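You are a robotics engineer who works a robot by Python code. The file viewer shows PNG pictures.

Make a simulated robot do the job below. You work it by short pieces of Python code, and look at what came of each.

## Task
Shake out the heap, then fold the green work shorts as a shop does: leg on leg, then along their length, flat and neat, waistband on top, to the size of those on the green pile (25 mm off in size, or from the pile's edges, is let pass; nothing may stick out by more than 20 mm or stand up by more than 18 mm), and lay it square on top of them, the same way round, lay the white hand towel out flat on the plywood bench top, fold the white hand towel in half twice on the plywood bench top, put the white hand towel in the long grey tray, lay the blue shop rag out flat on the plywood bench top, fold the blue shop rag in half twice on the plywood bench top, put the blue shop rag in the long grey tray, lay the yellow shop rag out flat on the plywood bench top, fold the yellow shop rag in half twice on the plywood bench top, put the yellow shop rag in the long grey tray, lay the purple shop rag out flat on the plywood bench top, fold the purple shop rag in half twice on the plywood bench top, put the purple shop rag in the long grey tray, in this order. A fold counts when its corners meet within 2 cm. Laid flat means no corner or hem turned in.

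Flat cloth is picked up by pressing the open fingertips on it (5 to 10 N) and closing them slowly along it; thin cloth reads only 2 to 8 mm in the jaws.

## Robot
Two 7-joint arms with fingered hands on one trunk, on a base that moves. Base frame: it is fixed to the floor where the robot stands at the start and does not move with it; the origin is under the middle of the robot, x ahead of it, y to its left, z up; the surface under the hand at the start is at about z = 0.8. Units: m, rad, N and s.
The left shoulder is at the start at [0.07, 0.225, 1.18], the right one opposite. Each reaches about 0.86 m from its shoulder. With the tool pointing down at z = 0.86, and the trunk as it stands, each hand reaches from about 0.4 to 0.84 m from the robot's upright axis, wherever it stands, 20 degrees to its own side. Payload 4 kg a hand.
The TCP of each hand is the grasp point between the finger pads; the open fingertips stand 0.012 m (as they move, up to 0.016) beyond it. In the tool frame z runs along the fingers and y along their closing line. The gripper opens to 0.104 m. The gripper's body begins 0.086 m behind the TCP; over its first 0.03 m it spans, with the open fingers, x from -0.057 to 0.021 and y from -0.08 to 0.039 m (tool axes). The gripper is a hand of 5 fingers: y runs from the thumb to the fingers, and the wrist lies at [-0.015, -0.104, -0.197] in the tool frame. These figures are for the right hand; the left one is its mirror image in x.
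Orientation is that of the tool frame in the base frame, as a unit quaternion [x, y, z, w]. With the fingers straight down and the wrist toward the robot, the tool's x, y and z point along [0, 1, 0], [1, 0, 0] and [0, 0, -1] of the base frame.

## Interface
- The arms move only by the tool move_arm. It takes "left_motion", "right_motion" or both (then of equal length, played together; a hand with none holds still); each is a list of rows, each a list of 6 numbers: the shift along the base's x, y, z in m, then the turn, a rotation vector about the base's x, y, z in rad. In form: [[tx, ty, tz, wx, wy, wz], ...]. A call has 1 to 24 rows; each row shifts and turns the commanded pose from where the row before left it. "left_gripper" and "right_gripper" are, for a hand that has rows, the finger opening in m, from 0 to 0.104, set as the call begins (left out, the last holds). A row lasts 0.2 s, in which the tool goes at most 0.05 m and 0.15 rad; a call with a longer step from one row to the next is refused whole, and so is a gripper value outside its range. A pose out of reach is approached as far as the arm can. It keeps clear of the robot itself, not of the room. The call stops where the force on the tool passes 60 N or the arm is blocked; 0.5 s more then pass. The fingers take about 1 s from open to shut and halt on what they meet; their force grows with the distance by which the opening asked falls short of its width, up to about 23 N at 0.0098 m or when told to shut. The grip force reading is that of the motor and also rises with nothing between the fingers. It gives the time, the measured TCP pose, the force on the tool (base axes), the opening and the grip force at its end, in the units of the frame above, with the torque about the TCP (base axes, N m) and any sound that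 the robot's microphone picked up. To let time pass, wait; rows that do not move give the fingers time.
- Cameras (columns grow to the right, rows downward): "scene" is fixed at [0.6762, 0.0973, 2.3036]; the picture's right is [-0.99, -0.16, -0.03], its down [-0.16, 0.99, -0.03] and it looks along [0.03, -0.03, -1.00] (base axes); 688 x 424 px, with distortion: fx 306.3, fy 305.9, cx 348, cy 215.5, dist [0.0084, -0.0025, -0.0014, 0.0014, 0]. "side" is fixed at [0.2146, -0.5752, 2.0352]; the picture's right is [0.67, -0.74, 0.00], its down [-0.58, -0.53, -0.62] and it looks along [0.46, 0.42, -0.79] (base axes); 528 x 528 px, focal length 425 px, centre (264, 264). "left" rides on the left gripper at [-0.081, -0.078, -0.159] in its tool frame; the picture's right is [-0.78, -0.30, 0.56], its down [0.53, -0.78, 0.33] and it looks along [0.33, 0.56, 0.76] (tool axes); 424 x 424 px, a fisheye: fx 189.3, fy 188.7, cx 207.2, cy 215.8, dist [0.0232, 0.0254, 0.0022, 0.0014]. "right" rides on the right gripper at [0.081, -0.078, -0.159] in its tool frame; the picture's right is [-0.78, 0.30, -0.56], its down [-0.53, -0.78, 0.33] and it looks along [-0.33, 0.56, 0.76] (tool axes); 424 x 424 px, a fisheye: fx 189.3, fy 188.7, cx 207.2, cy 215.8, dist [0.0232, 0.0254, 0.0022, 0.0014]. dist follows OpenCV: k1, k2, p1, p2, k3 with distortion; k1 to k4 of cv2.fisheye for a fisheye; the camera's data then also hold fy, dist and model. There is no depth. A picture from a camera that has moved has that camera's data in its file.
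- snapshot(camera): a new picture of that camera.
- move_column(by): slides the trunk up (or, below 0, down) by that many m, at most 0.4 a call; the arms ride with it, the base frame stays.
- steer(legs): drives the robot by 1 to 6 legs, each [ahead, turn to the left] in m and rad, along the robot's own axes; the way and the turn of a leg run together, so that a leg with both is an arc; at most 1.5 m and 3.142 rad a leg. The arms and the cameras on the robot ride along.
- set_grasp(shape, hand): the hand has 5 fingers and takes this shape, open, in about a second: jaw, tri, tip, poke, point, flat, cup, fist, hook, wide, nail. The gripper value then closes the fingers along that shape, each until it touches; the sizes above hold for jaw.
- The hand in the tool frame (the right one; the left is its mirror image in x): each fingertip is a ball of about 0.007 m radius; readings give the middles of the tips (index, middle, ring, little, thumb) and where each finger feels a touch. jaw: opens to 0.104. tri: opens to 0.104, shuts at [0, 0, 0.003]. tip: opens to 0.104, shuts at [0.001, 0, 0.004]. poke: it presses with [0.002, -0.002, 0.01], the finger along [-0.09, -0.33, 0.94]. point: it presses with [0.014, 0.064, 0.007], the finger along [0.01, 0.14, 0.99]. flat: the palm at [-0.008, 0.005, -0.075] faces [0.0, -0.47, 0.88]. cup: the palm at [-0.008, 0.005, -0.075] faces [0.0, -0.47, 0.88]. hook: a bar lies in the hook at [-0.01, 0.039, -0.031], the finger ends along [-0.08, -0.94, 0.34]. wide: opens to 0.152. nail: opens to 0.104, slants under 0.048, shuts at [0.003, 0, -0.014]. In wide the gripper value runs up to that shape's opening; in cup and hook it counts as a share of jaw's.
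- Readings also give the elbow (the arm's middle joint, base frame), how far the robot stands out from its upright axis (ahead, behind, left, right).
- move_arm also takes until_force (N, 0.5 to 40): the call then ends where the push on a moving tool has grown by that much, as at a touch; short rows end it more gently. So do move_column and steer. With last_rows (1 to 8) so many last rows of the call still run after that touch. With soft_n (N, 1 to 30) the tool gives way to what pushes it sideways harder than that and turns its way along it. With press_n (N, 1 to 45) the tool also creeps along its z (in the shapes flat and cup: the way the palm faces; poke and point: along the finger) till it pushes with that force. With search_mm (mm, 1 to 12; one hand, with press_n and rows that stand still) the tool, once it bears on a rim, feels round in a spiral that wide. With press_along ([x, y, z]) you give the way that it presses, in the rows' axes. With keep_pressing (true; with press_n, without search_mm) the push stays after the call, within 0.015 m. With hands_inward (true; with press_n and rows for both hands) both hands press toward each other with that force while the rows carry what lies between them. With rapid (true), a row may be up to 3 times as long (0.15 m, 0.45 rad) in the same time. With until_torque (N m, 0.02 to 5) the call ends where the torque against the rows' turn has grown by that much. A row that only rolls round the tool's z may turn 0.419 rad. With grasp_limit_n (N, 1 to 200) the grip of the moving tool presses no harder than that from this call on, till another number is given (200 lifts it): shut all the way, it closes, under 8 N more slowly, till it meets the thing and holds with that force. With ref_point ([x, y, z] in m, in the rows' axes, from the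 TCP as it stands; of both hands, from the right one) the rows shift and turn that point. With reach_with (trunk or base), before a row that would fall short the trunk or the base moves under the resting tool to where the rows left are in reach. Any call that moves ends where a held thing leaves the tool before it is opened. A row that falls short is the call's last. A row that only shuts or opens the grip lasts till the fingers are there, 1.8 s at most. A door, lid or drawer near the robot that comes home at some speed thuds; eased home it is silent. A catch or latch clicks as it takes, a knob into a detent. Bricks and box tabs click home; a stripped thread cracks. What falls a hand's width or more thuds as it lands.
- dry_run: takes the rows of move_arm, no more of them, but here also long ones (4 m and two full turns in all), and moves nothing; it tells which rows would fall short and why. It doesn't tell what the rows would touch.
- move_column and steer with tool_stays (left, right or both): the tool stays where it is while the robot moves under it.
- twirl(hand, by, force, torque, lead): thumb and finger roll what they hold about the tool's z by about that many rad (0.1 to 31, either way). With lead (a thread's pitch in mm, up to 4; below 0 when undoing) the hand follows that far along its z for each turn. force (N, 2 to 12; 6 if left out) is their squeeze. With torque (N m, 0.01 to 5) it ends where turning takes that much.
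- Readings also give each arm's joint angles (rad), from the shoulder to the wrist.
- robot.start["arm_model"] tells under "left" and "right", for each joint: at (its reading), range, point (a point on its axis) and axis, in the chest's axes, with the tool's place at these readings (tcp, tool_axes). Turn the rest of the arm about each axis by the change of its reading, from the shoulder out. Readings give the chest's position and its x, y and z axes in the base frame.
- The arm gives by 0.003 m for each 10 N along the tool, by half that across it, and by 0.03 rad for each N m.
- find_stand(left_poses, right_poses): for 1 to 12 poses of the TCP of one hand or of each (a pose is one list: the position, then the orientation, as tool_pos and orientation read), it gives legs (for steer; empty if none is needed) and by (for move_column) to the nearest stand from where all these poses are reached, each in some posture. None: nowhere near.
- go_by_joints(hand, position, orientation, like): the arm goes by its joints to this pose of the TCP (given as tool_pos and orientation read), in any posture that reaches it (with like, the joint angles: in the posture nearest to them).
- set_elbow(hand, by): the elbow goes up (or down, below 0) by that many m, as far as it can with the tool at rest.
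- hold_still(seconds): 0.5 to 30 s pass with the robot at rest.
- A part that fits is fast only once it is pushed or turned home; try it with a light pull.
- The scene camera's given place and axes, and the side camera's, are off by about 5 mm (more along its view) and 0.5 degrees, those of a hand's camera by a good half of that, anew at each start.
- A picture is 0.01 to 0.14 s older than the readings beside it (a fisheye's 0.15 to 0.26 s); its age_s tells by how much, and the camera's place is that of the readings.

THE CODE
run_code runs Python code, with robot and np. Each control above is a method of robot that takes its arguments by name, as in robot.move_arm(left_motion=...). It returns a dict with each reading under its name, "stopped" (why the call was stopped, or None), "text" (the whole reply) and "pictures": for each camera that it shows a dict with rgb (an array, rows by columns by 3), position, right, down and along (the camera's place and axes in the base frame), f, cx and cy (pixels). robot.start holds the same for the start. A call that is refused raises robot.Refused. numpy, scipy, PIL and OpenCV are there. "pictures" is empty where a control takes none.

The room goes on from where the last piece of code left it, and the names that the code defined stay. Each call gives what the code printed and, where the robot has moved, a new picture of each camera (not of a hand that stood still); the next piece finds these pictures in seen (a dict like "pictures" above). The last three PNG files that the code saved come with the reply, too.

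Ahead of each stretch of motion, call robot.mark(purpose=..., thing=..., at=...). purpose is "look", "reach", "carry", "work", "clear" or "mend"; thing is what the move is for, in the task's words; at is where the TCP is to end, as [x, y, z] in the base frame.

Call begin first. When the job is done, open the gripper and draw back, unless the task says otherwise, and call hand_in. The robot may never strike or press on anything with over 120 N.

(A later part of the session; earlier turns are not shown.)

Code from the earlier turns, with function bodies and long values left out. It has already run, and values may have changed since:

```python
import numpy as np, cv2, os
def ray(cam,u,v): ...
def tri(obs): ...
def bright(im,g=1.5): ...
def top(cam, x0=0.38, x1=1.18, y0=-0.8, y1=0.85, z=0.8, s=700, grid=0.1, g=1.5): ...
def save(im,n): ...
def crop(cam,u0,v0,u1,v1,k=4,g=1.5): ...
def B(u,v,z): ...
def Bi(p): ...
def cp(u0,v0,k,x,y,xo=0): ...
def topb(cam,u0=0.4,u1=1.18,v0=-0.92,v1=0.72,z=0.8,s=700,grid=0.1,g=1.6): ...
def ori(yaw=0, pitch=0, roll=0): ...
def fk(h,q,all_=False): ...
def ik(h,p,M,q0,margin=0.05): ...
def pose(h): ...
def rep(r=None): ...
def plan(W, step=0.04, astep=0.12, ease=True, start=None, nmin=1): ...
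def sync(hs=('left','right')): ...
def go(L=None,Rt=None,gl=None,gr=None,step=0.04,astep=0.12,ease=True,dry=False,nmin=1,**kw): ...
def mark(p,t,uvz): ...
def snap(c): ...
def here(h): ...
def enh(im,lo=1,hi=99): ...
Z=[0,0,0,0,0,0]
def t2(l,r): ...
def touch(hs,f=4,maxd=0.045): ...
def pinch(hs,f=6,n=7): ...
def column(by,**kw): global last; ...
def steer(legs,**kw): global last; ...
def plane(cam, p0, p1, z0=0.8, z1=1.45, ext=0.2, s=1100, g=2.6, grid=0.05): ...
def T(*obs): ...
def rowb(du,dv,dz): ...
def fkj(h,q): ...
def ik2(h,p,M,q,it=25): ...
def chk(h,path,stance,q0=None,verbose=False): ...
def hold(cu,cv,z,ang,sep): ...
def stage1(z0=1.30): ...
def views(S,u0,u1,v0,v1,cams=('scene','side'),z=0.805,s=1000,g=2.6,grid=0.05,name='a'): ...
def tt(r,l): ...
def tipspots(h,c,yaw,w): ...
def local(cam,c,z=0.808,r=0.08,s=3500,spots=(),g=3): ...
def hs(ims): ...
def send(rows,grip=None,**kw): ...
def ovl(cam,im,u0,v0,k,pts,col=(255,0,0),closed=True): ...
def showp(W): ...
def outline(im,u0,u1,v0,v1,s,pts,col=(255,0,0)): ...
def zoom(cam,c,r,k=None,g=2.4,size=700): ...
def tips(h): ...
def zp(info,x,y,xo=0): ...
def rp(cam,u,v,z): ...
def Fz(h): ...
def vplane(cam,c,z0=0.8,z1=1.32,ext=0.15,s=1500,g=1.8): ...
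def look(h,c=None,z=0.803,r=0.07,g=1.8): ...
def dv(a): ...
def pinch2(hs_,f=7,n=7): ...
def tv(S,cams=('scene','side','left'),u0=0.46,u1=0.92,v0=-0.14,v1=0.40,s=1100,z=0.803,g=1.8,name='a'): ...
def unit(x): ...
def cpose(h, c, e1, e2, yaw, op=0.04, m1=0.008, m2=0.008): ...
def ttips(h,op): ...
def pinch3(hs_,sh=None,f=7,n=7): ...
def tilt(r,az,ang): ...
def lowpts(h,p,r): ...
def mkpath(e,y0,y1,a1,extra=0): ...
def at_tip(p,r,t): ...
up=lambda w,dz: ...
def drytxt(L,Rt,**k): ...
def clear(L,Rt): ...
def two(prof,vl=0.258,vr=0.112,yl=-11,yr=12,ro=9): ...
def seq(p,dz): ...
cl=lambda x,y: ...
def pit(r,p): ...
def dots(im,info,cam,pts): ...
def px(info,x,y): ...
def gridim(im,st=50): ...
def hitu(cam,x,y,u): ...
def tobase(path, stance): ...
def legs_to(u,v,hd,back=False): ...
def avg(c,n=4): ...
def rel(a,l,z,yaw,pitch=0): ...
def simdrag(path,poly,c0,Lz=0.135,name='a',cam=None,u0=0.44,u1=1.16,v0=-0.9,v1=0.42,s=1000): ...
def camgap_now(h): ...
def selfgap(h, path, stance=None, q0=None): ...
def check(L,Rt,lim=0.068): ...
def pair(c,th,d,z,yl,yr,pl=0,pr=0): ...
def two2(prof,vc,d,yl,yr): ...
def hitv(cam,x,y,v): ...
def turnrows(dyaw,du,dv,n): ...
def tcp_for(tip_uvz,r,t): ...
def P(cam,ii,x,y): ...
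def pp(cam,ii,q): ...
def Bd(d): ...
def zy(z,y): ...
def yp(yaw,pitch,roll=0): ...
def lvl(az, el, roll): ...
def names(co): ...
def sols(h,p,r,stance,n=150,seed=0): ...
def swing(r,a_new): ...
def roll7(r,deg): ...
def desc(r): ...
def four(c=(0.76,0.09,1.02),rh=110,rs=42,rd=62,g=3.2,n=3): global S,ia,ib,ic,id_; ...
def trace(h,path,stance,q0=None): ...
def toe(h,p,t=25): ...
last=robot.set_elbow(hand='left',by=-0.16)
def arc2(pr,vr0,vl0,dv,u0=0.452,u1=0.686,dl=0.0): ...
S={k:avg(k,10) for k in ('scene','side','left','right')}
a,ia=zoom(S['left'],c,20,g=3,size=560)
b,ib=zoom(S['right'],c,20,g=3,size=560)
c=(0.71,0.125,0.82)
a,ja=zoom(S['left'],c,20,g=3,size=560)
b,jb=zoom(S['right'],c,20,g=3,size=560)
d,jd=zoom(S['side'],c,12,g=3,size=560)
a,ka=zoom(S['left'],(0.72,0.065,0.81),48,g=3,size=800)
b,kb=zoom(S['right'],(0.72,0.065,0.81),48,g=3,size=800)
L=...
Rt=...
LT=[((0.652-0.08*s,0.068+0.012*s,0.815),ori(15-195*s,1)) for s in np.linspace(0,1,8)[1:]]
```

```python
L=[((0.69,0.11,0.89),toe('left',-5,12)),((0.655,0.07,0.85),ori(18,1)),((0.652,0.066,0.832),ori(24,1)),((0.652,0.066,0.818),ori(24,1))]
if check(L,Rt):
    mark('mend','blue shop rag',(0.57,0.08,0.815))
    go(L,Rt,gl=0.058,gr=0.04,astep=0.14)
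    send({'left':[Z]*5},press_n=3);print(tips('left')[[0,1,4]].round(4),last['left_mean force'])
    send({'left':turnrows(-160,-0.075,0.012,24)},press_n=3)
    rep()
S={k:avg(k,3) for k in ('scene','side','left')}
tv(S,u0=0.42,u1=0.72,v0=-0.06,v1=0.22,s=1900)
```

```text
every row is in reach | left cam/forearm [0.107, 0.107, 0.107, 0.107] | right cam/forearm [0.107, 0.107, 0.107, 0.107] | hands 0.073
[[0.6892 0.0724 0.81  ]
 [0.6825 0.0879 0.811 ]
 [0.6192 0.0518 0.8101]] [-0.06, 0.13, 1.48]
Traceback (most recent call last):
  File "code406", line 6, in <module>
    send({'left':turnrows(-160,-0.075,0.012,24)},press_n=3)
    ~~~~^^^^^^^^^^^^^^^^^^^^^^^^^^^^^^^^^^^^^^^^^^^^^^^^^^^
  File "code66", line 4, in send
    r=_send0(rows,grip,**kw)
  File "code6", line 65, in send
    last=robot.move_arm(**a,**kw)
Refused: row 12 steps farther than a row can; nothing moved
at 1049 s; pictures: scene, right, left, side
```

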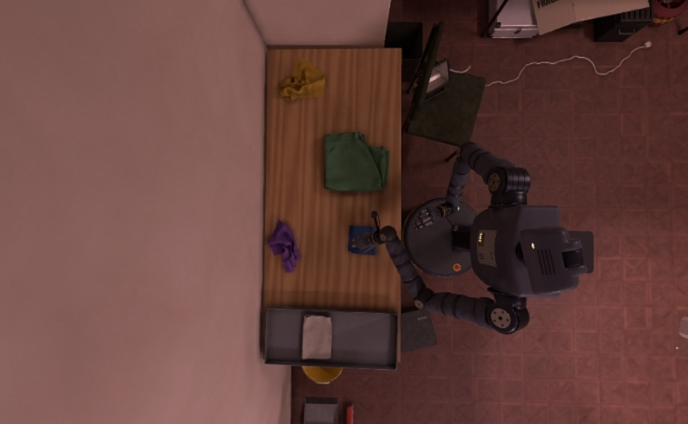

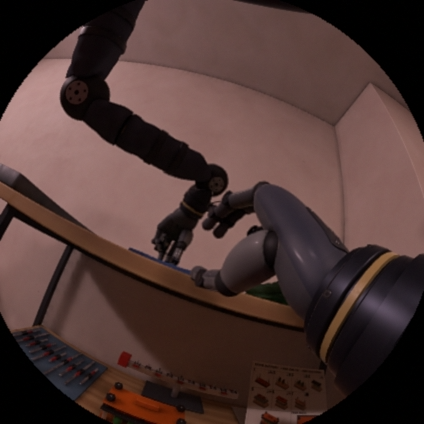

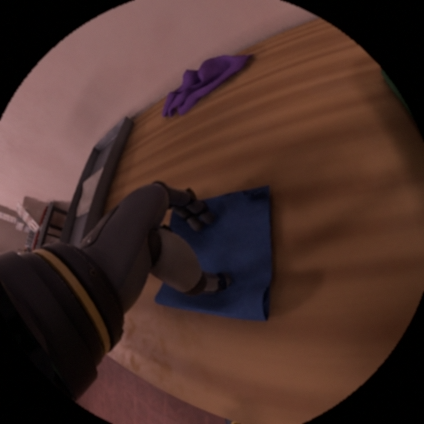

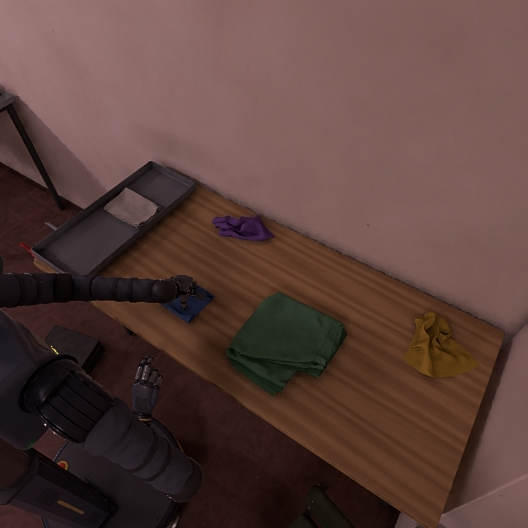

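```python
rows=turnrows(-165,-0.078,0.014,36)
send({'left':rows[:18]},press_n=3)
if 'reach' not in last['text'] and not last['stopped']: send({'left':rows[18:]},press_n=3)
rep()
S={k:avg(k,3) for k in ('scene','side','left')}
tv(S,u0=0.42,u1=0.72,v0=-0.06,v1=0.22,s=1900)
```

```text
t 1056.9 stopped None base [0.0829, 0.0853, 0.146] chest z 1.2437
  left uvz [0.5742 0.0805 0.8145] yaw -141 z [-0.02 -0.02 -1.  ] F [-0.3, 0.7, 3.4] w 0.0577 g 0.0 q [ 1.04  0.22 -1.39  1.04  1.77 -1.44 -1.75] el [0.45 0.35 1.08]
  right uvz [ 3.994e-01 -7.000e-04  8.254e-01] yaw 0 z [ 0.89  0.42 -0.16] F [-0.2, -0.4, 0.1] w 0.0405 g 0.1 q [ 0.13  0.61 -1.64  1.5  -2.08 -1.58  2.44] el [ 0.2  -0.32  0.96]
at 1057 s; pictures: scene, left, side, a.png
```

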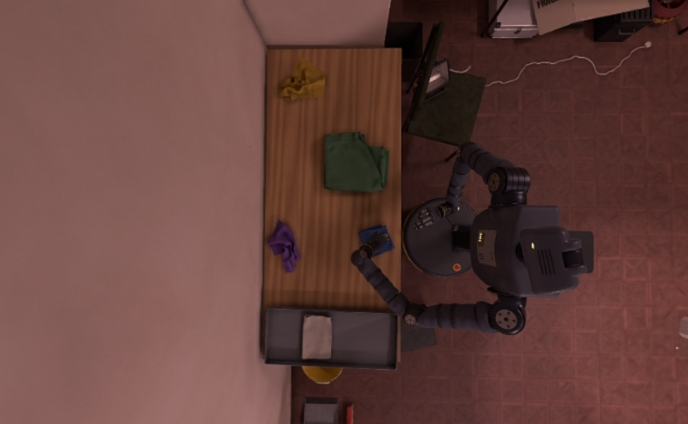

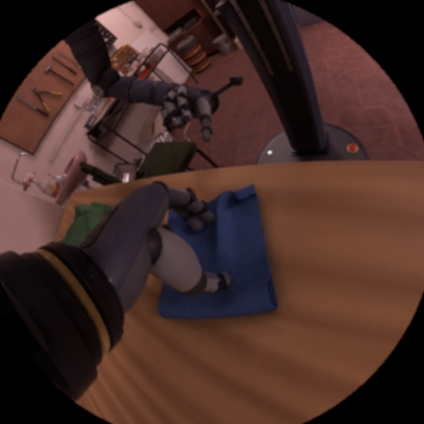

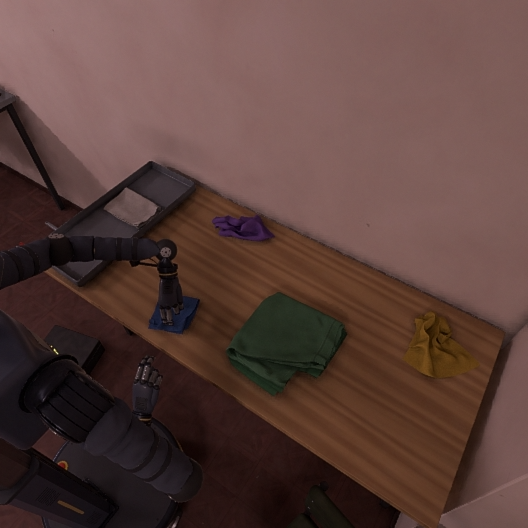

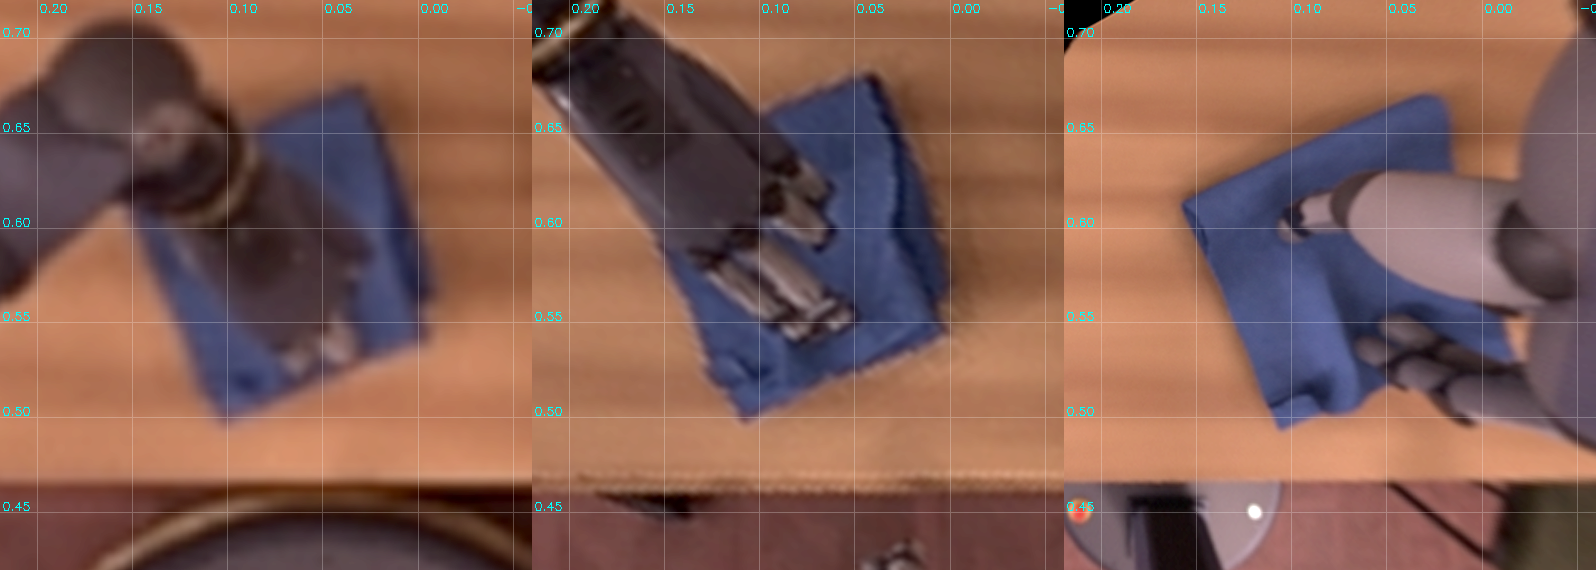

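```python
rows=turnrows(-23,-0.052,0.002,10)
send({'left':rows},press_n=3);rep()
S={k:avg(k,5) for k in ('scene','side','left','right')}
tv(S,u0=0.42,u1=0.66,v0=-0.04,v1=0.20,s=2300)
a,ia=zoom(S['right'],(0.46,0.09,0.805),55,g=3.2,size=800);b,ib=zoom(S['left'],(0.47,0.11,0.805),35,g=3,size=800);save(hs([a,b]),'b')
```

```text
t 1059.4 stopped None base [0.0829, 0.0853, 0.146] chest z 1.2437
  left uvz [0.5226 0.0816 0.8143] yaw -164 z [-0.02 -0.01 -1.  ] F [0.1, -0.2, 3.3] w 0.058 g 0.0 q [ 1.04  0.21 -1.46  1.18  1.72 -1.58 -1.93] el [0.45 0.34 1.08]
  right uvz [ 3.995e-01 -7.000e-04  8.254e-01] yaw 0 z [ 0.89  0.42 -0.16] F [0.5, -0.3, -1.1] w 0.0405 g 0.0 q [ 0.13  0.61 -1.64  1.5  -2.08 -1.58  2.44] el [ 0.2  -0.32  0.96]
at 1060 s; pictures: scene, left, side, a.png, b.png
```

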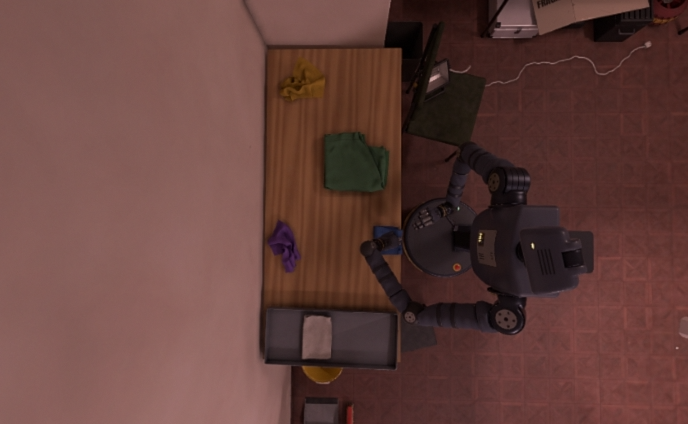

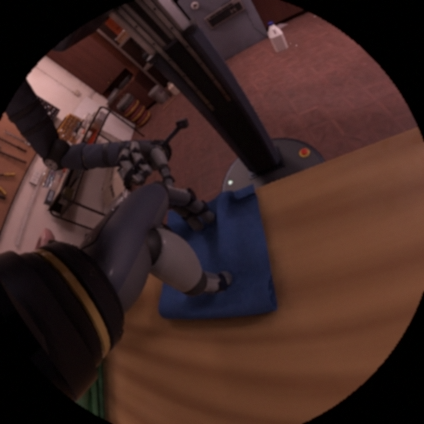

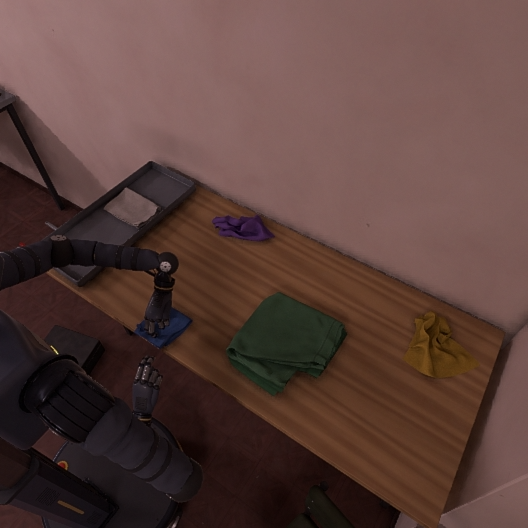

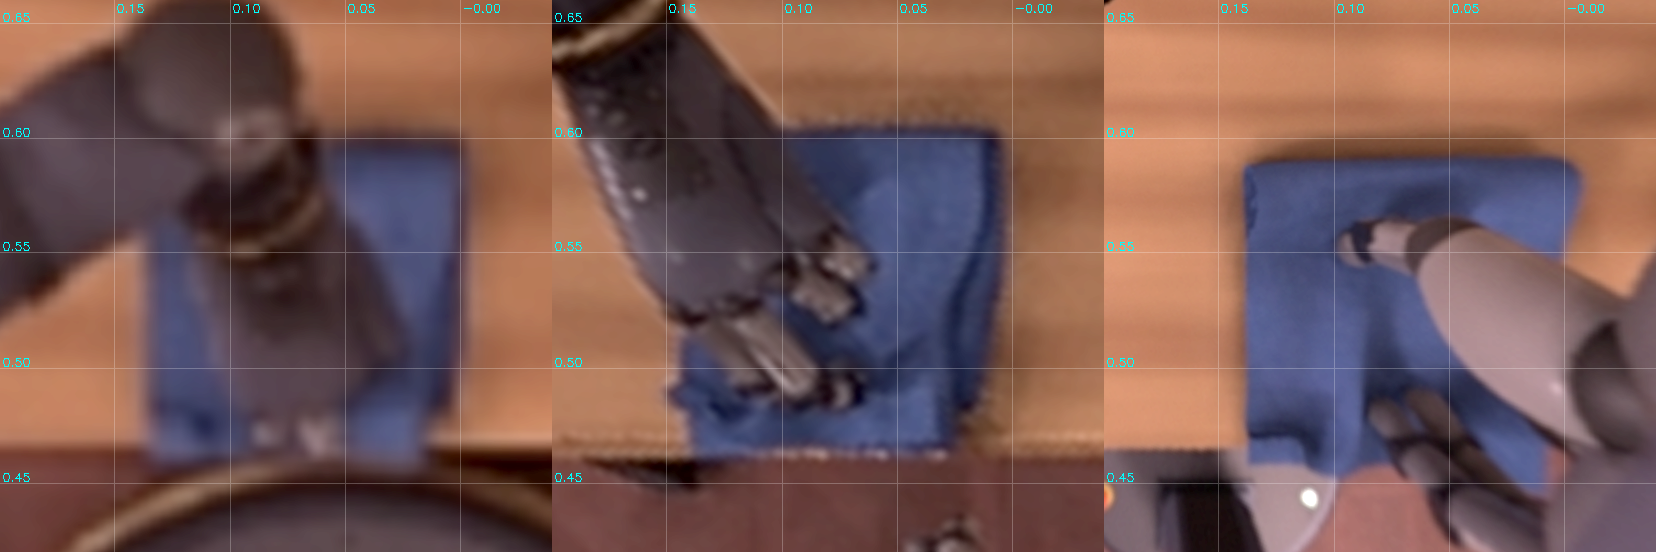

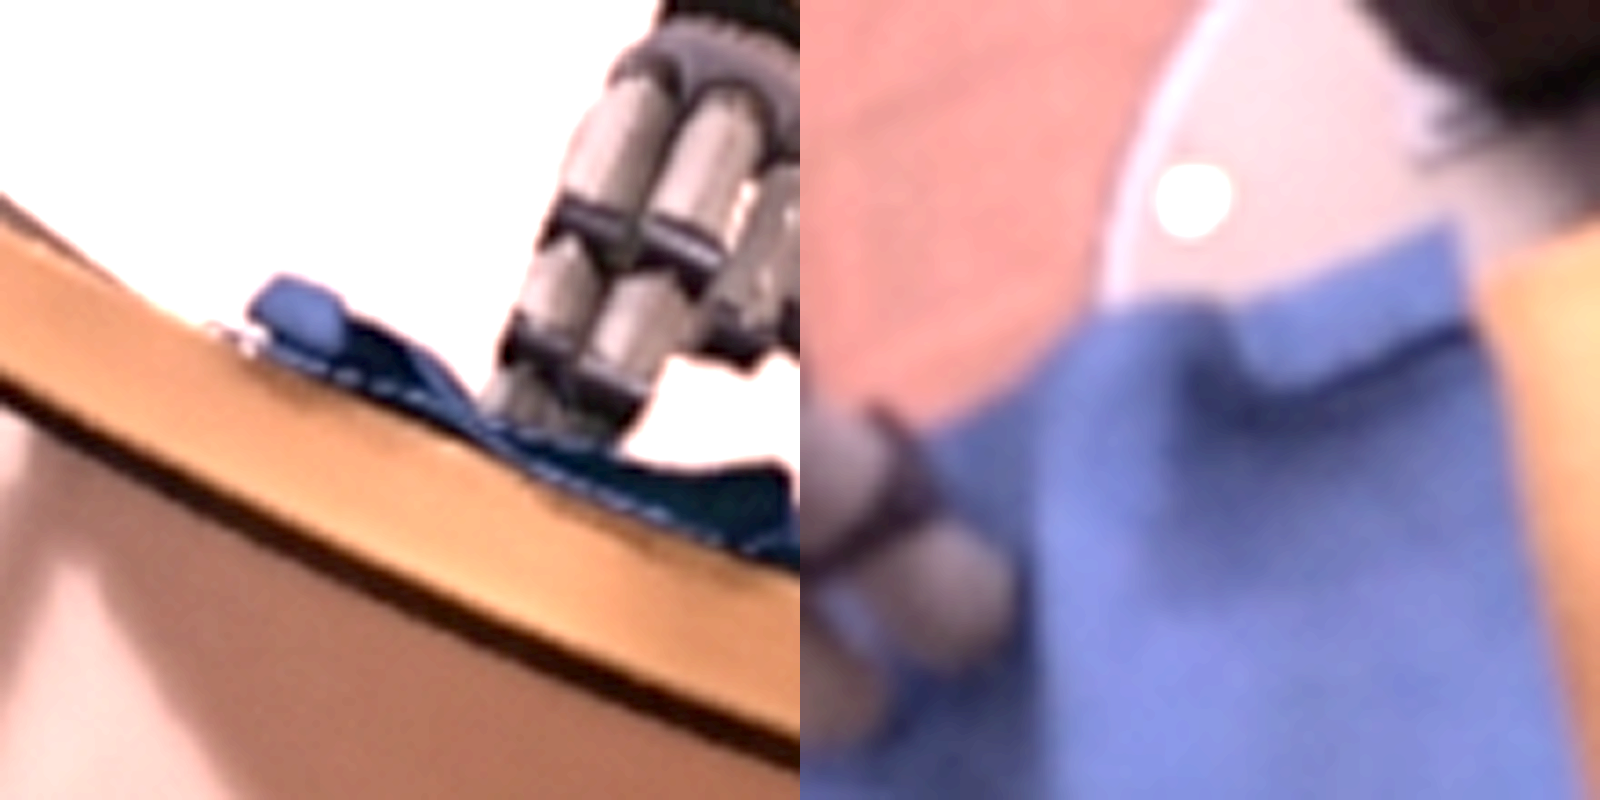

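```python
a,ia=zoom(S['right'],(0.46,0.045,0.805),45,g=4,size=800);b,ib=zoom(S['side'],(0.48,0.04,0.805),22,g=3,size=800);save(hs([a,b]),'b')
c,ic=zoom(S['scene'],(0.50,0.06,0.805),20,g=3,size=800);save(c,'a')
for q in [(0.465,0.0,0.8),(0.465,0.05,0.8),(0.465,0.1,0.8),(0.459,0.016,0.81),(0.478,0.003,0.803)]: print(q,pp(S['right'],ia,q),pp(S['side'],ib,q))
```

```text
(0.465, 0.0, 0.8) [675. 544.] [536. 604.]
(0.465, 0.05, 0.8) [365. 424.] [324. 461.]
(0.465, 0.1, 0.8) [ 77. 300.] [116. 321.]
(0.459, 0.016, 0.81) [598. 440.] [433. 558.]
(0.478, 0.003, 0.803) [660. 525.] [570. 532.]
at 1060 s; pictures: b.png, a.png
```

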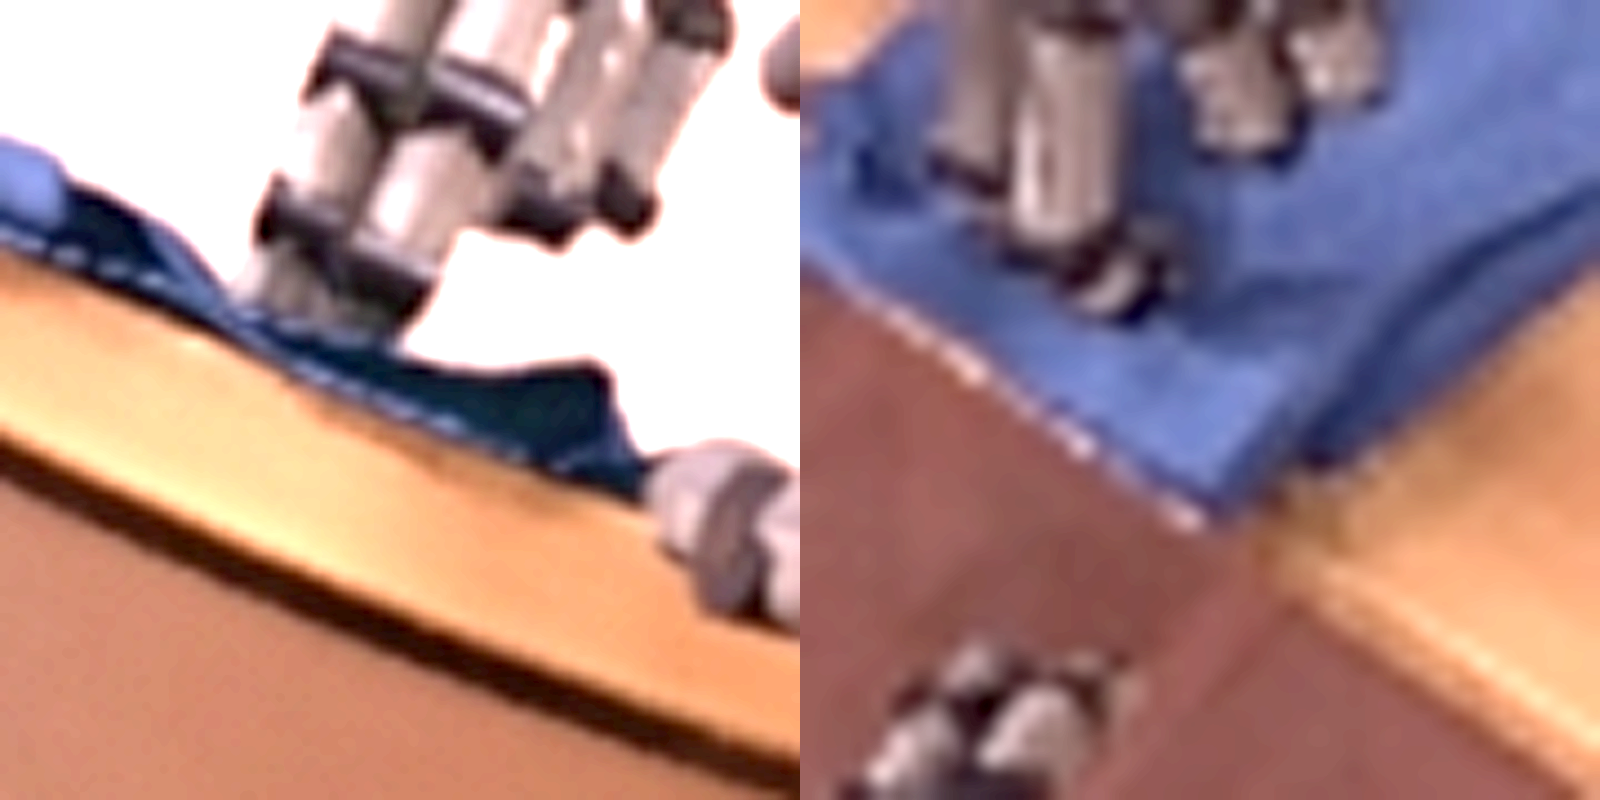

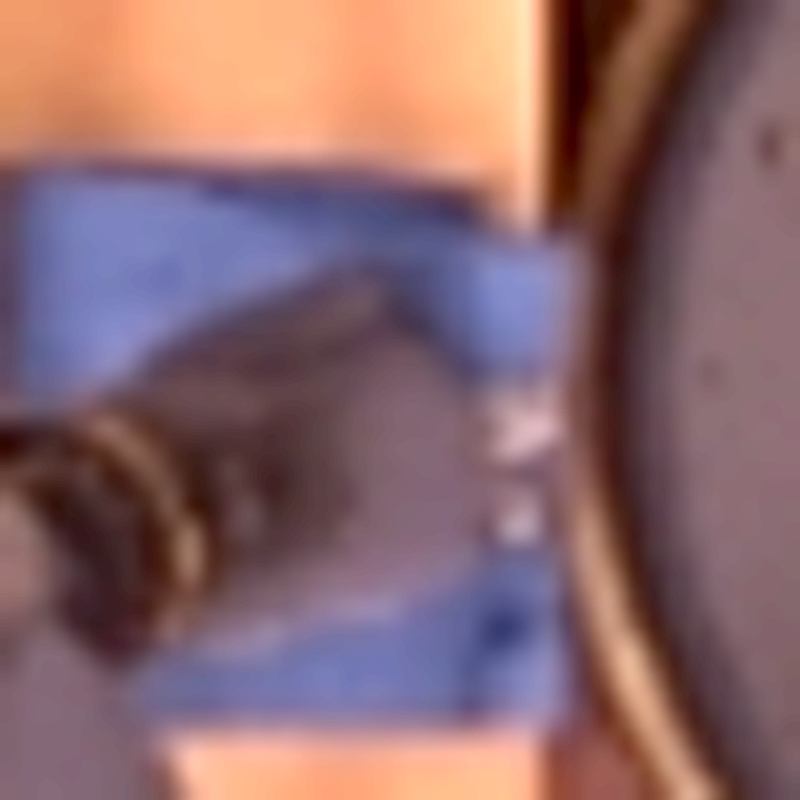

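```python
mark('mend','blue shop rag',(0.456,0.036,0.812))
send({'left':turnrows(0,-0.011,0.0,4)},press_n=3)
Rt=[((0.425,0.022,0.815),toe('right',80)),((0.457,0.036,0.814),toe('right',80))]
if check(None,Rt):
    go(None,Rt,step=0.015);rep();print(tips('right')[[0,1,4]].round(4))
S={k:avg(k,4) for k in ('scene','side','left','right')}
a,ia=zoom(S['right'],(0.455,0.06,0.805),65,g=4,size=700);b,ib=zoom(S['side'],(0.47,0.06,0.805),26,g=3,size=700);save(hs([a,b]),'b')
tv(S,u0=0.42,u1=0.62,v0=-0.04,v1=0.18,s=2500)
```

```text
every row is in reach | right cam/forearm [0.107, 0.107] | hands 0.027
t 1062.6 stopped None base [0.0829, 0.0853, 0.146] chest z 1.2436
  left uvz [0.5088 0.0826 0.8146] yaw -164 z [-0.02 -0.01 -1.  ] F [0.0, -0.6, 3.6] w 0.0494 g 4.4 q [ 1.03  0.23 -1.46  1.24  1.71 -1.57 -1.89] el [0.45 0.35 1.08]
  right uvz [0.4563 0.0354 0.8149] yaw 0 z [ 0.89  0.42 -0.16] F [0.2, -0.1, -1.1] w 0.0405 g 0.1 q [ 0.22  0.48 -1.59  1.37 -2.02 -1.5   2.49] el [ 0.23 -0.29  0.95]
[[0.4611 0.0438 0.8416]
 [0.4677 0.0299 0.8412]
 [0.4541 0.0363 0.7871]]
at 1063 s; pictures: scene, right, left, side, b.png, a.png
```

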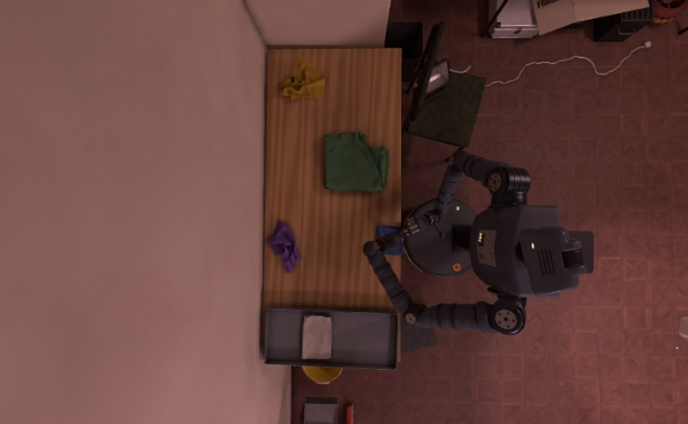

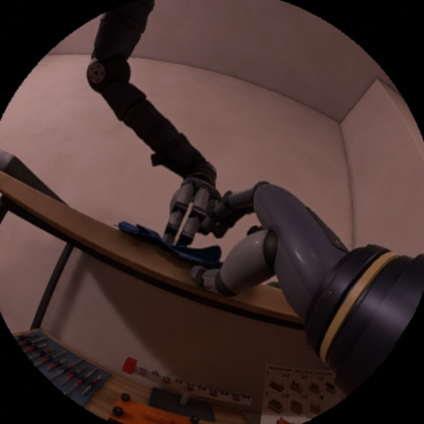

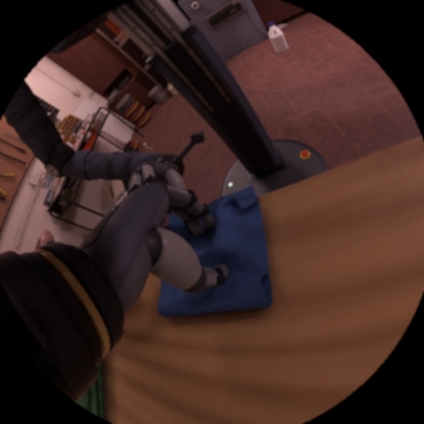

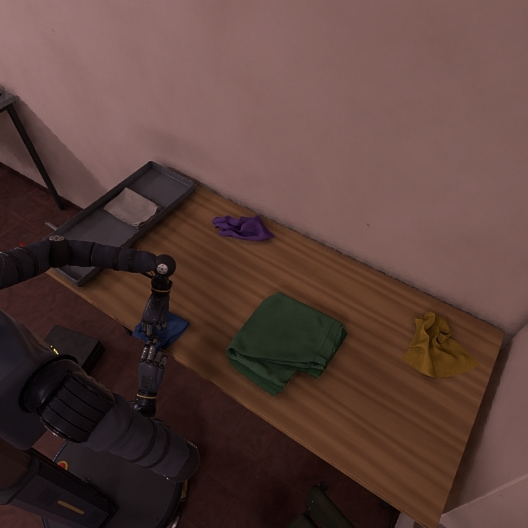

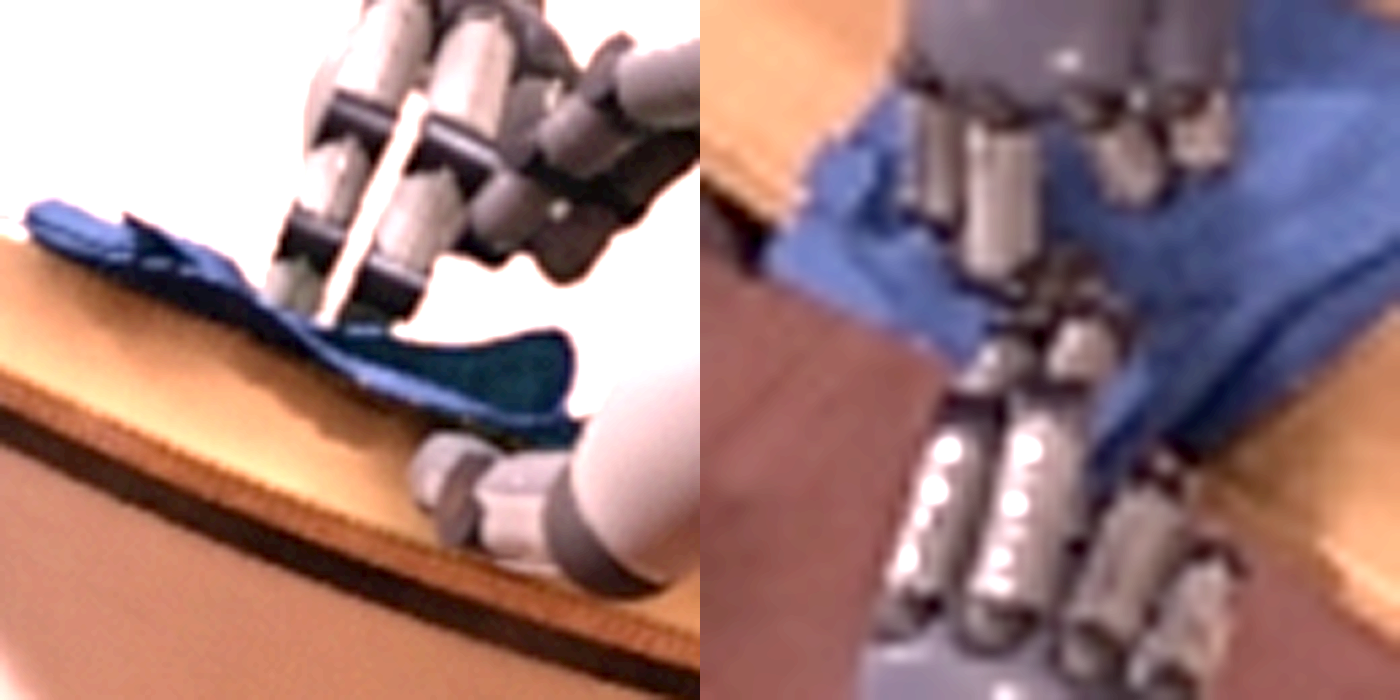

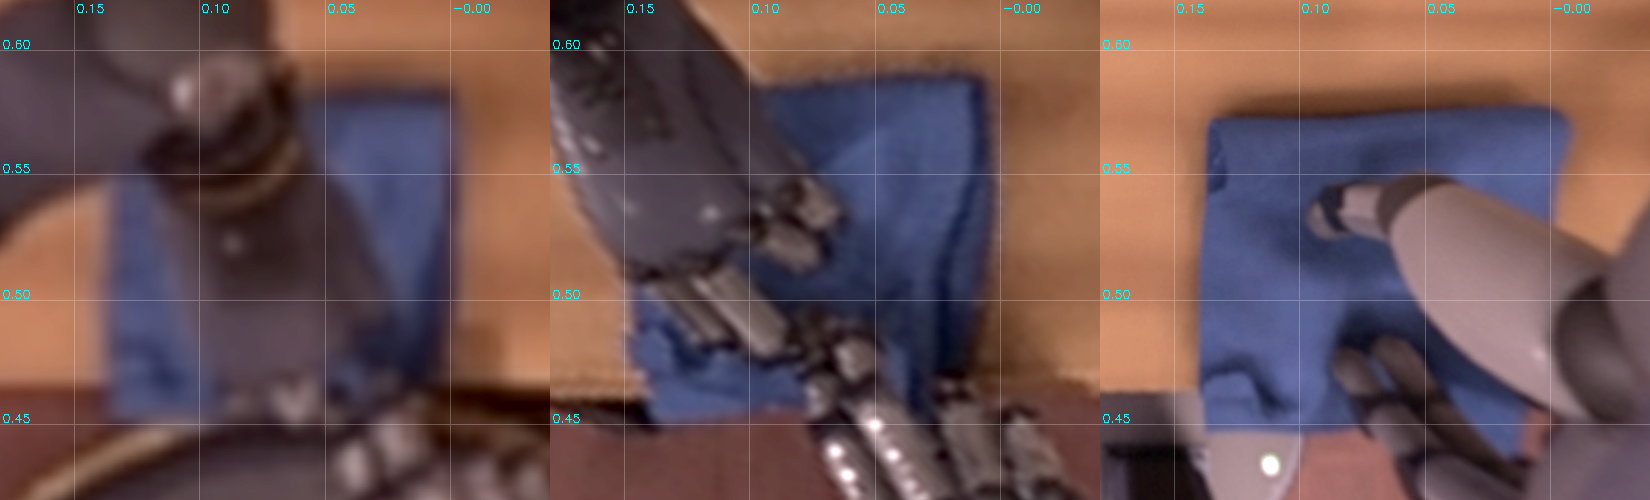

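```python
S={k:avg(k,8) for k in ('scene','side','left','right')}
c=(0.462,0.12,0.81)
a,ia=zoom(S['left'],c,22,g=3,size=560);b,ib=zoom(S['right'],c,22,g=4,size=560);d,id_=zoom(S['side'],c,12,g=3,size=560);save(hs([a,b,d]),'a')
for q in [(0.447,0.137,0.803),(0.465,0.137,0.803),(0.47,0.137,0.815),(0.46,0.137,0.82),(0.47,0.115,0.815)]: print(q,pp(S['left'],ia,q),pp(S['right'],ib,q),pp(S['side'],id_,q))
```

```text
(0.447, 0.137, 0.803) [468. 110.] [ 28. 227.] [140. 343.]
(0.465, 0.137, 0.803) [507. 285.] [ 97. 299.] [232. 248.]
(0.47, 0.137, 0.815) [462. 275.] [173. 203.] [237. 180.]
(0.46, 0.137, 0.82) [415. 141.] [167. 113.] [177. 214.]
(0.47, 0.115, 0.815) [216. 367.] [379. 289.] [352. 257.]
at 1063 s; pictures: a.png
```

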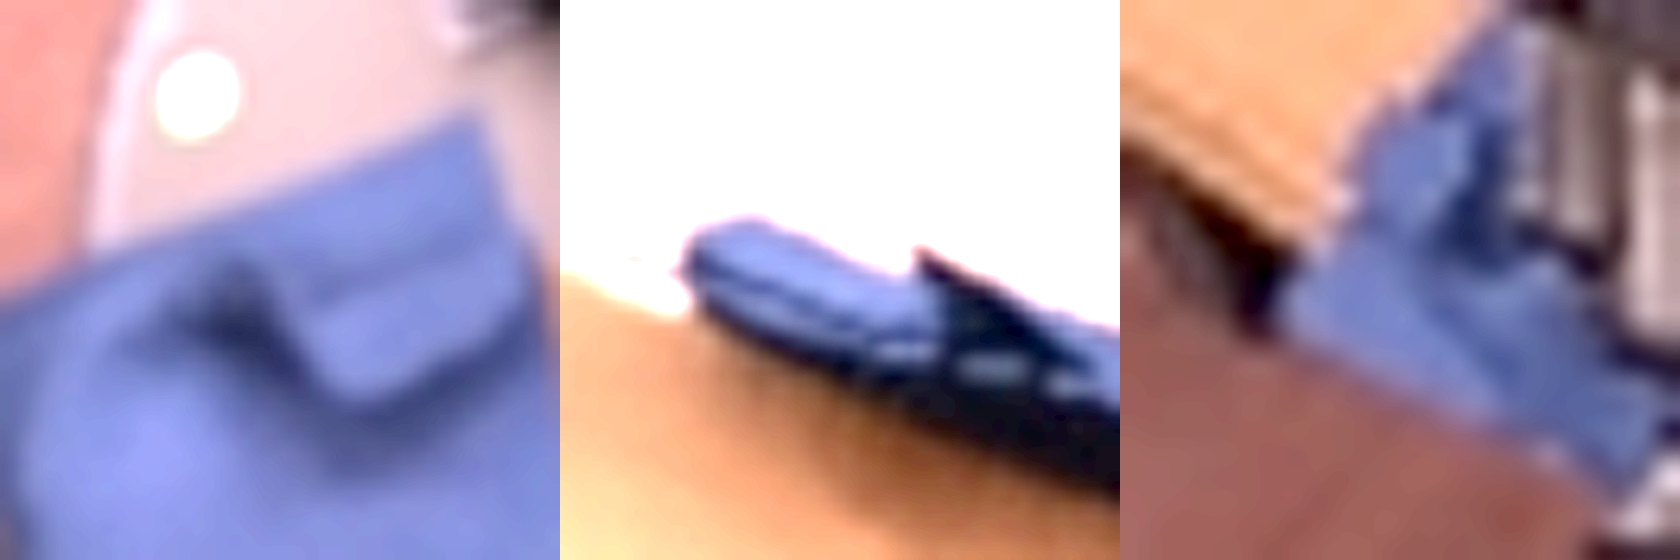

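```python
send({'right':[rowb(-0.0005,0,-0.002)]*3+[Z]*4},{'right':0.0},grasp_limit_n=8);print(tips('right')[[0,1,4]].round(4),last['right_finger_force'])
rS=ori(-170,-12);tf=np.array([0,0.022,0.004])
pts=[(0.488,0.10,0.84),(0.486,0.129,0.832),(0.484,0.129,0.8155),(0.466,0.129,0.817),(0.452,0.129,0.8135),(0.443,0.129,0.812)]
L=[((0.509,0.083,0.832),ori(-164,0))]+[(tcp_for(p,rS,tf),rS) for p in pts]
if check(L,None):
    mark('mend','blue shop rag',L[-1][0])
    go(L[:1],None,step=0.015)
    go(L[1:4],None,gl=0.03,step=0.015);print(tips('left')[[0,1,4]].round(4),last['left_contact_force'])
    S={k:avg(k,4) for k in ('left','right','side')}
    c=(0.462,0.12,0.81)
    a,ia=zoom(S['left'],c,30,g=3,size=560);b,ib=zoom(S['right'],c,30,g=4,size=560);d,id_=zoom(S['side'],c,16,g=3,size=560);save(hs([a,b,d]),'a')
```

```text
[[0.4549 0.0461 0.815 ]
 [0.4625 0.031  0.8107]
 [0.454  0.038  0.7979]] 0.0
every row is in reach | left cam/forearm [0.056, 0.057, 0.061, 0.064, 0.063, 0.064, 0.064] | hands 0.036
at 1065 s; pictures: scene, right, side
```

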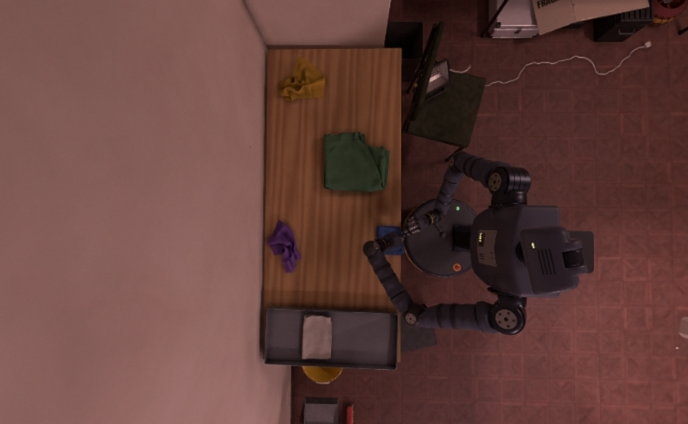

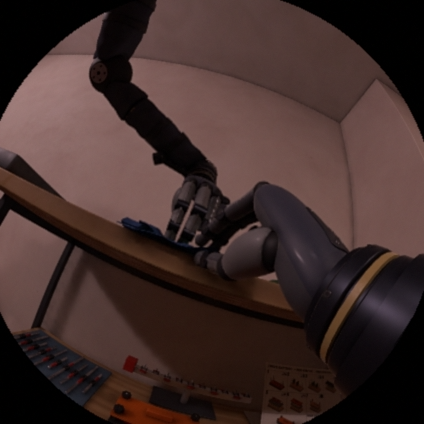

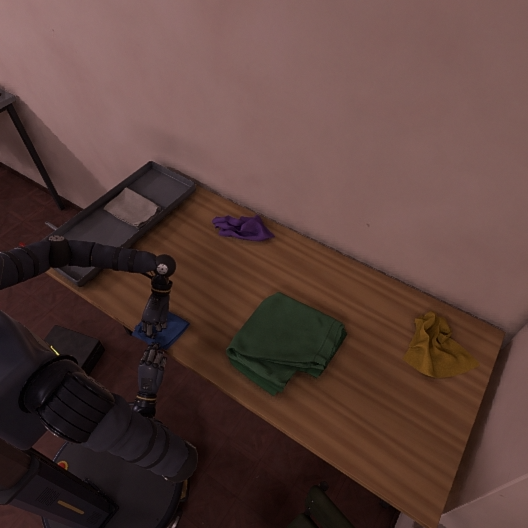

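```python
rS=ori(0,-10);tf=np.array([0,0.027,0.004])
pts=[(0.487,0.129,0.835),(0.484,0.129,0.8155),(0.466,0.129,0.817),(0.452,0.129,0.8135),(0.443,0.129,0.812)]
L=[((0.512,0.088,0.835),ori(-160,0)),((0.53,0.13,0.87),ori(-120,0)),((0.52,0.15,0.875),ori(-60,0)),((0.475,0.135,0.86),ori(-10,-8))]+[(tcp_for(p,rS,tf),rS) for p in pts]
ok=check(L,None,lim=0.052)
if ok:
    mark('mend','blue shop rag',L[-1][0])
    go(L[:1],None,step=0.015)
    go(L[1:6],None,gl=0.04,step=0.025,astep=0.14);rep();print(tips('left')[[0,1,4]].round(4))
    S={k:avg(k,4) for k in ('left','right','side')}
    c=(0.462,0.12,0.81)
    a,ia=zoom(S['left'],c,34,g=3,size=560);b,ib=zoom(S['right'],c,30,g=4,size=560);d,id_=zoom(S['side'],c,16,g=3,size=560);save(hs([a,b,d]),'a')
```

```text
every row is in reach | left cam/forearm [0.056, 0.056, 0.087, 0.107, 0.107, 0.107, 0.107, 0.107, 0.107] | hands 0.038
t 1071.0 stopped None base [0.0829, 0.0853, 0.146] chest z 1.2436
  left uvz [0.4575 0.1288 0.8233] yaw 0 z [-0.17  0.01 -0.99] F [0.2, -0.1, 0.0] w 0.0411 g 0.1 q [ 0.49  0.51 -1.23  2.15  0.17 -1.68  1.3 ] el [0.31 0.44 0.98]
  right uvz [0.4535 0.0356 0.8091] yaw 0 z [ 0.89  0.42 -0.16] F [-3.0, -1.5, 0.1] w 0.0 g 8.1 q [ 0.21  0.47 -1.59  1.35 -2.02 -1.51  2.5 ] el [ 0.23 -0.29  0.95]
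[[0.4842 0.1213 0.8147]
 [0.4826 0.1378 0.8143]
 [0.4297 0.1288 0.8254]]
at 1071 s; pictures: scene, left, side, a.png
```

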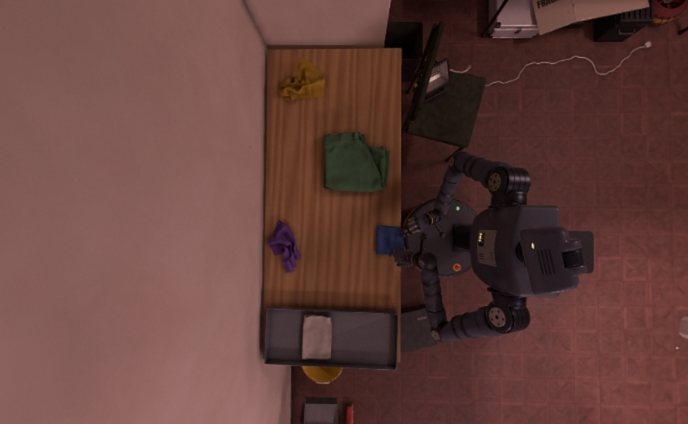

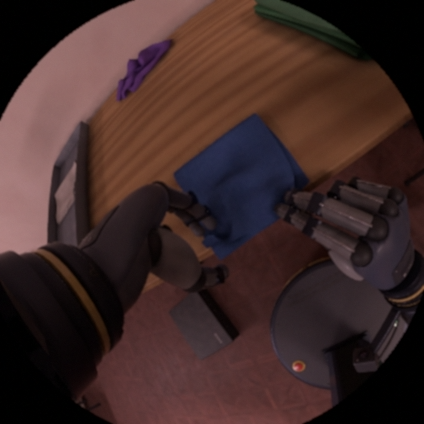

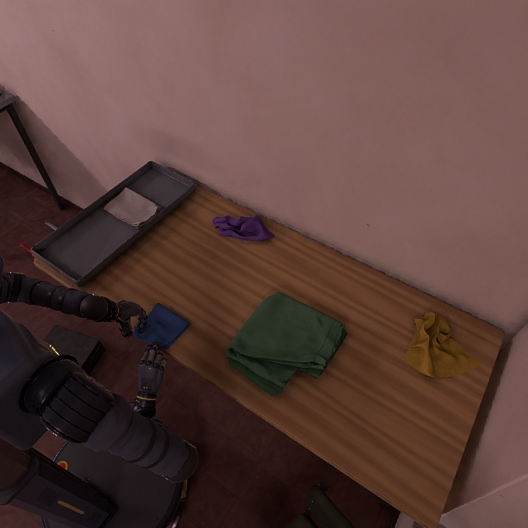

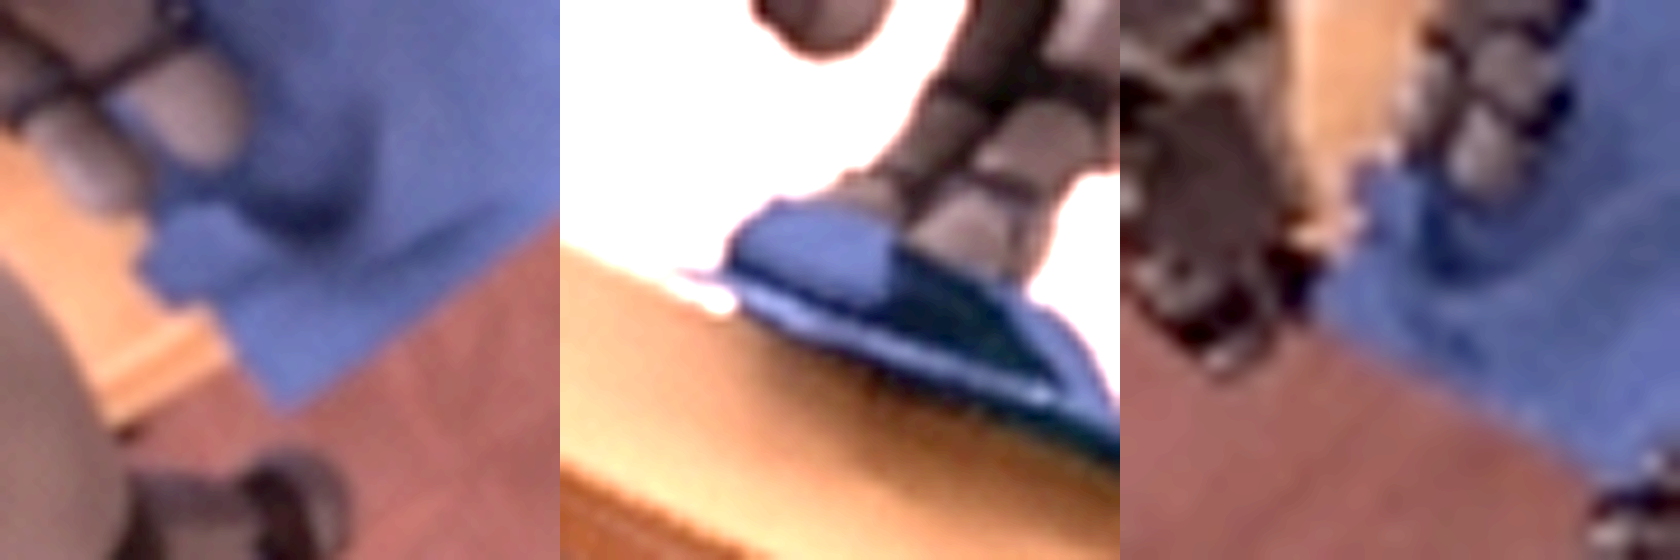

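```python
go(L[6:],None,step=0.008);print(tips('left')[[0,1,4]].round(4),last['left_contact_force'])
L2=[((0.40,0.135,0.835),ori(0,10,-5)),((0.40,0.145,0.835),toe('left',45,18)),((0.41,0.145,0.812),toe('left',80))]
if check(L2,None): go(L2,None,astep=0.14);rep()
S={k:avg(k,5) for k in ('left','right','side','scene')}
c=(0.455,0.11,0.805)
a,ia=zoom(S['left'],c,40,g=4,size=560);b,ib=zoom(S['right'],c,36,g=4,size=560);d,id_=zoom(S['side'],(0.49,0.08,0.805),28,g=3,size=560);save(hs([a,b,d]),'a')
tv(S,cams=('scene','side'),u0=0.42,u1=0.62,v0=-0.04,v1=0.18,s=3000,name='b')
```

```text
[[0.4423 0.1205 0.8114]
 [0.4407 0.137  0.811 ]
 [0.3879 0.1281 0.8221]] [-0.6, -0.4, 0.2]
every row is in reach | left cam/forearm [0.107, 0.107, 0.107] | hands 0.062
t 1075.7 stopped None base [0.0829, 0.0853, 0.146] chest z 1.2451
  left uvz [0.4095 0.1441 0.8112] yaw -0 z [ 0.89 -0.42 -0.15] F [0.2, 0.4, -0.2] w 0.0411 g 0.1 q [ 0.24  0.56 -1.79  1.42 -1.96 -1.69  2.44] el [0.24 0.46 0.96]
  right uvz [0.4535 0.0357 0.8092] yaw 0 z [ 0.89  0.42 -0.16] F [-2.8, -0.6, 0.6] w 0.0 g 7.8 q [ 0.21  0.47 -1.59  1.34 -2.03 -1.51  2.5 ] el [ 0.22 -0.28  0.95]
at 1076 s; pictures: scene, left, side, a.png, b.png
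```

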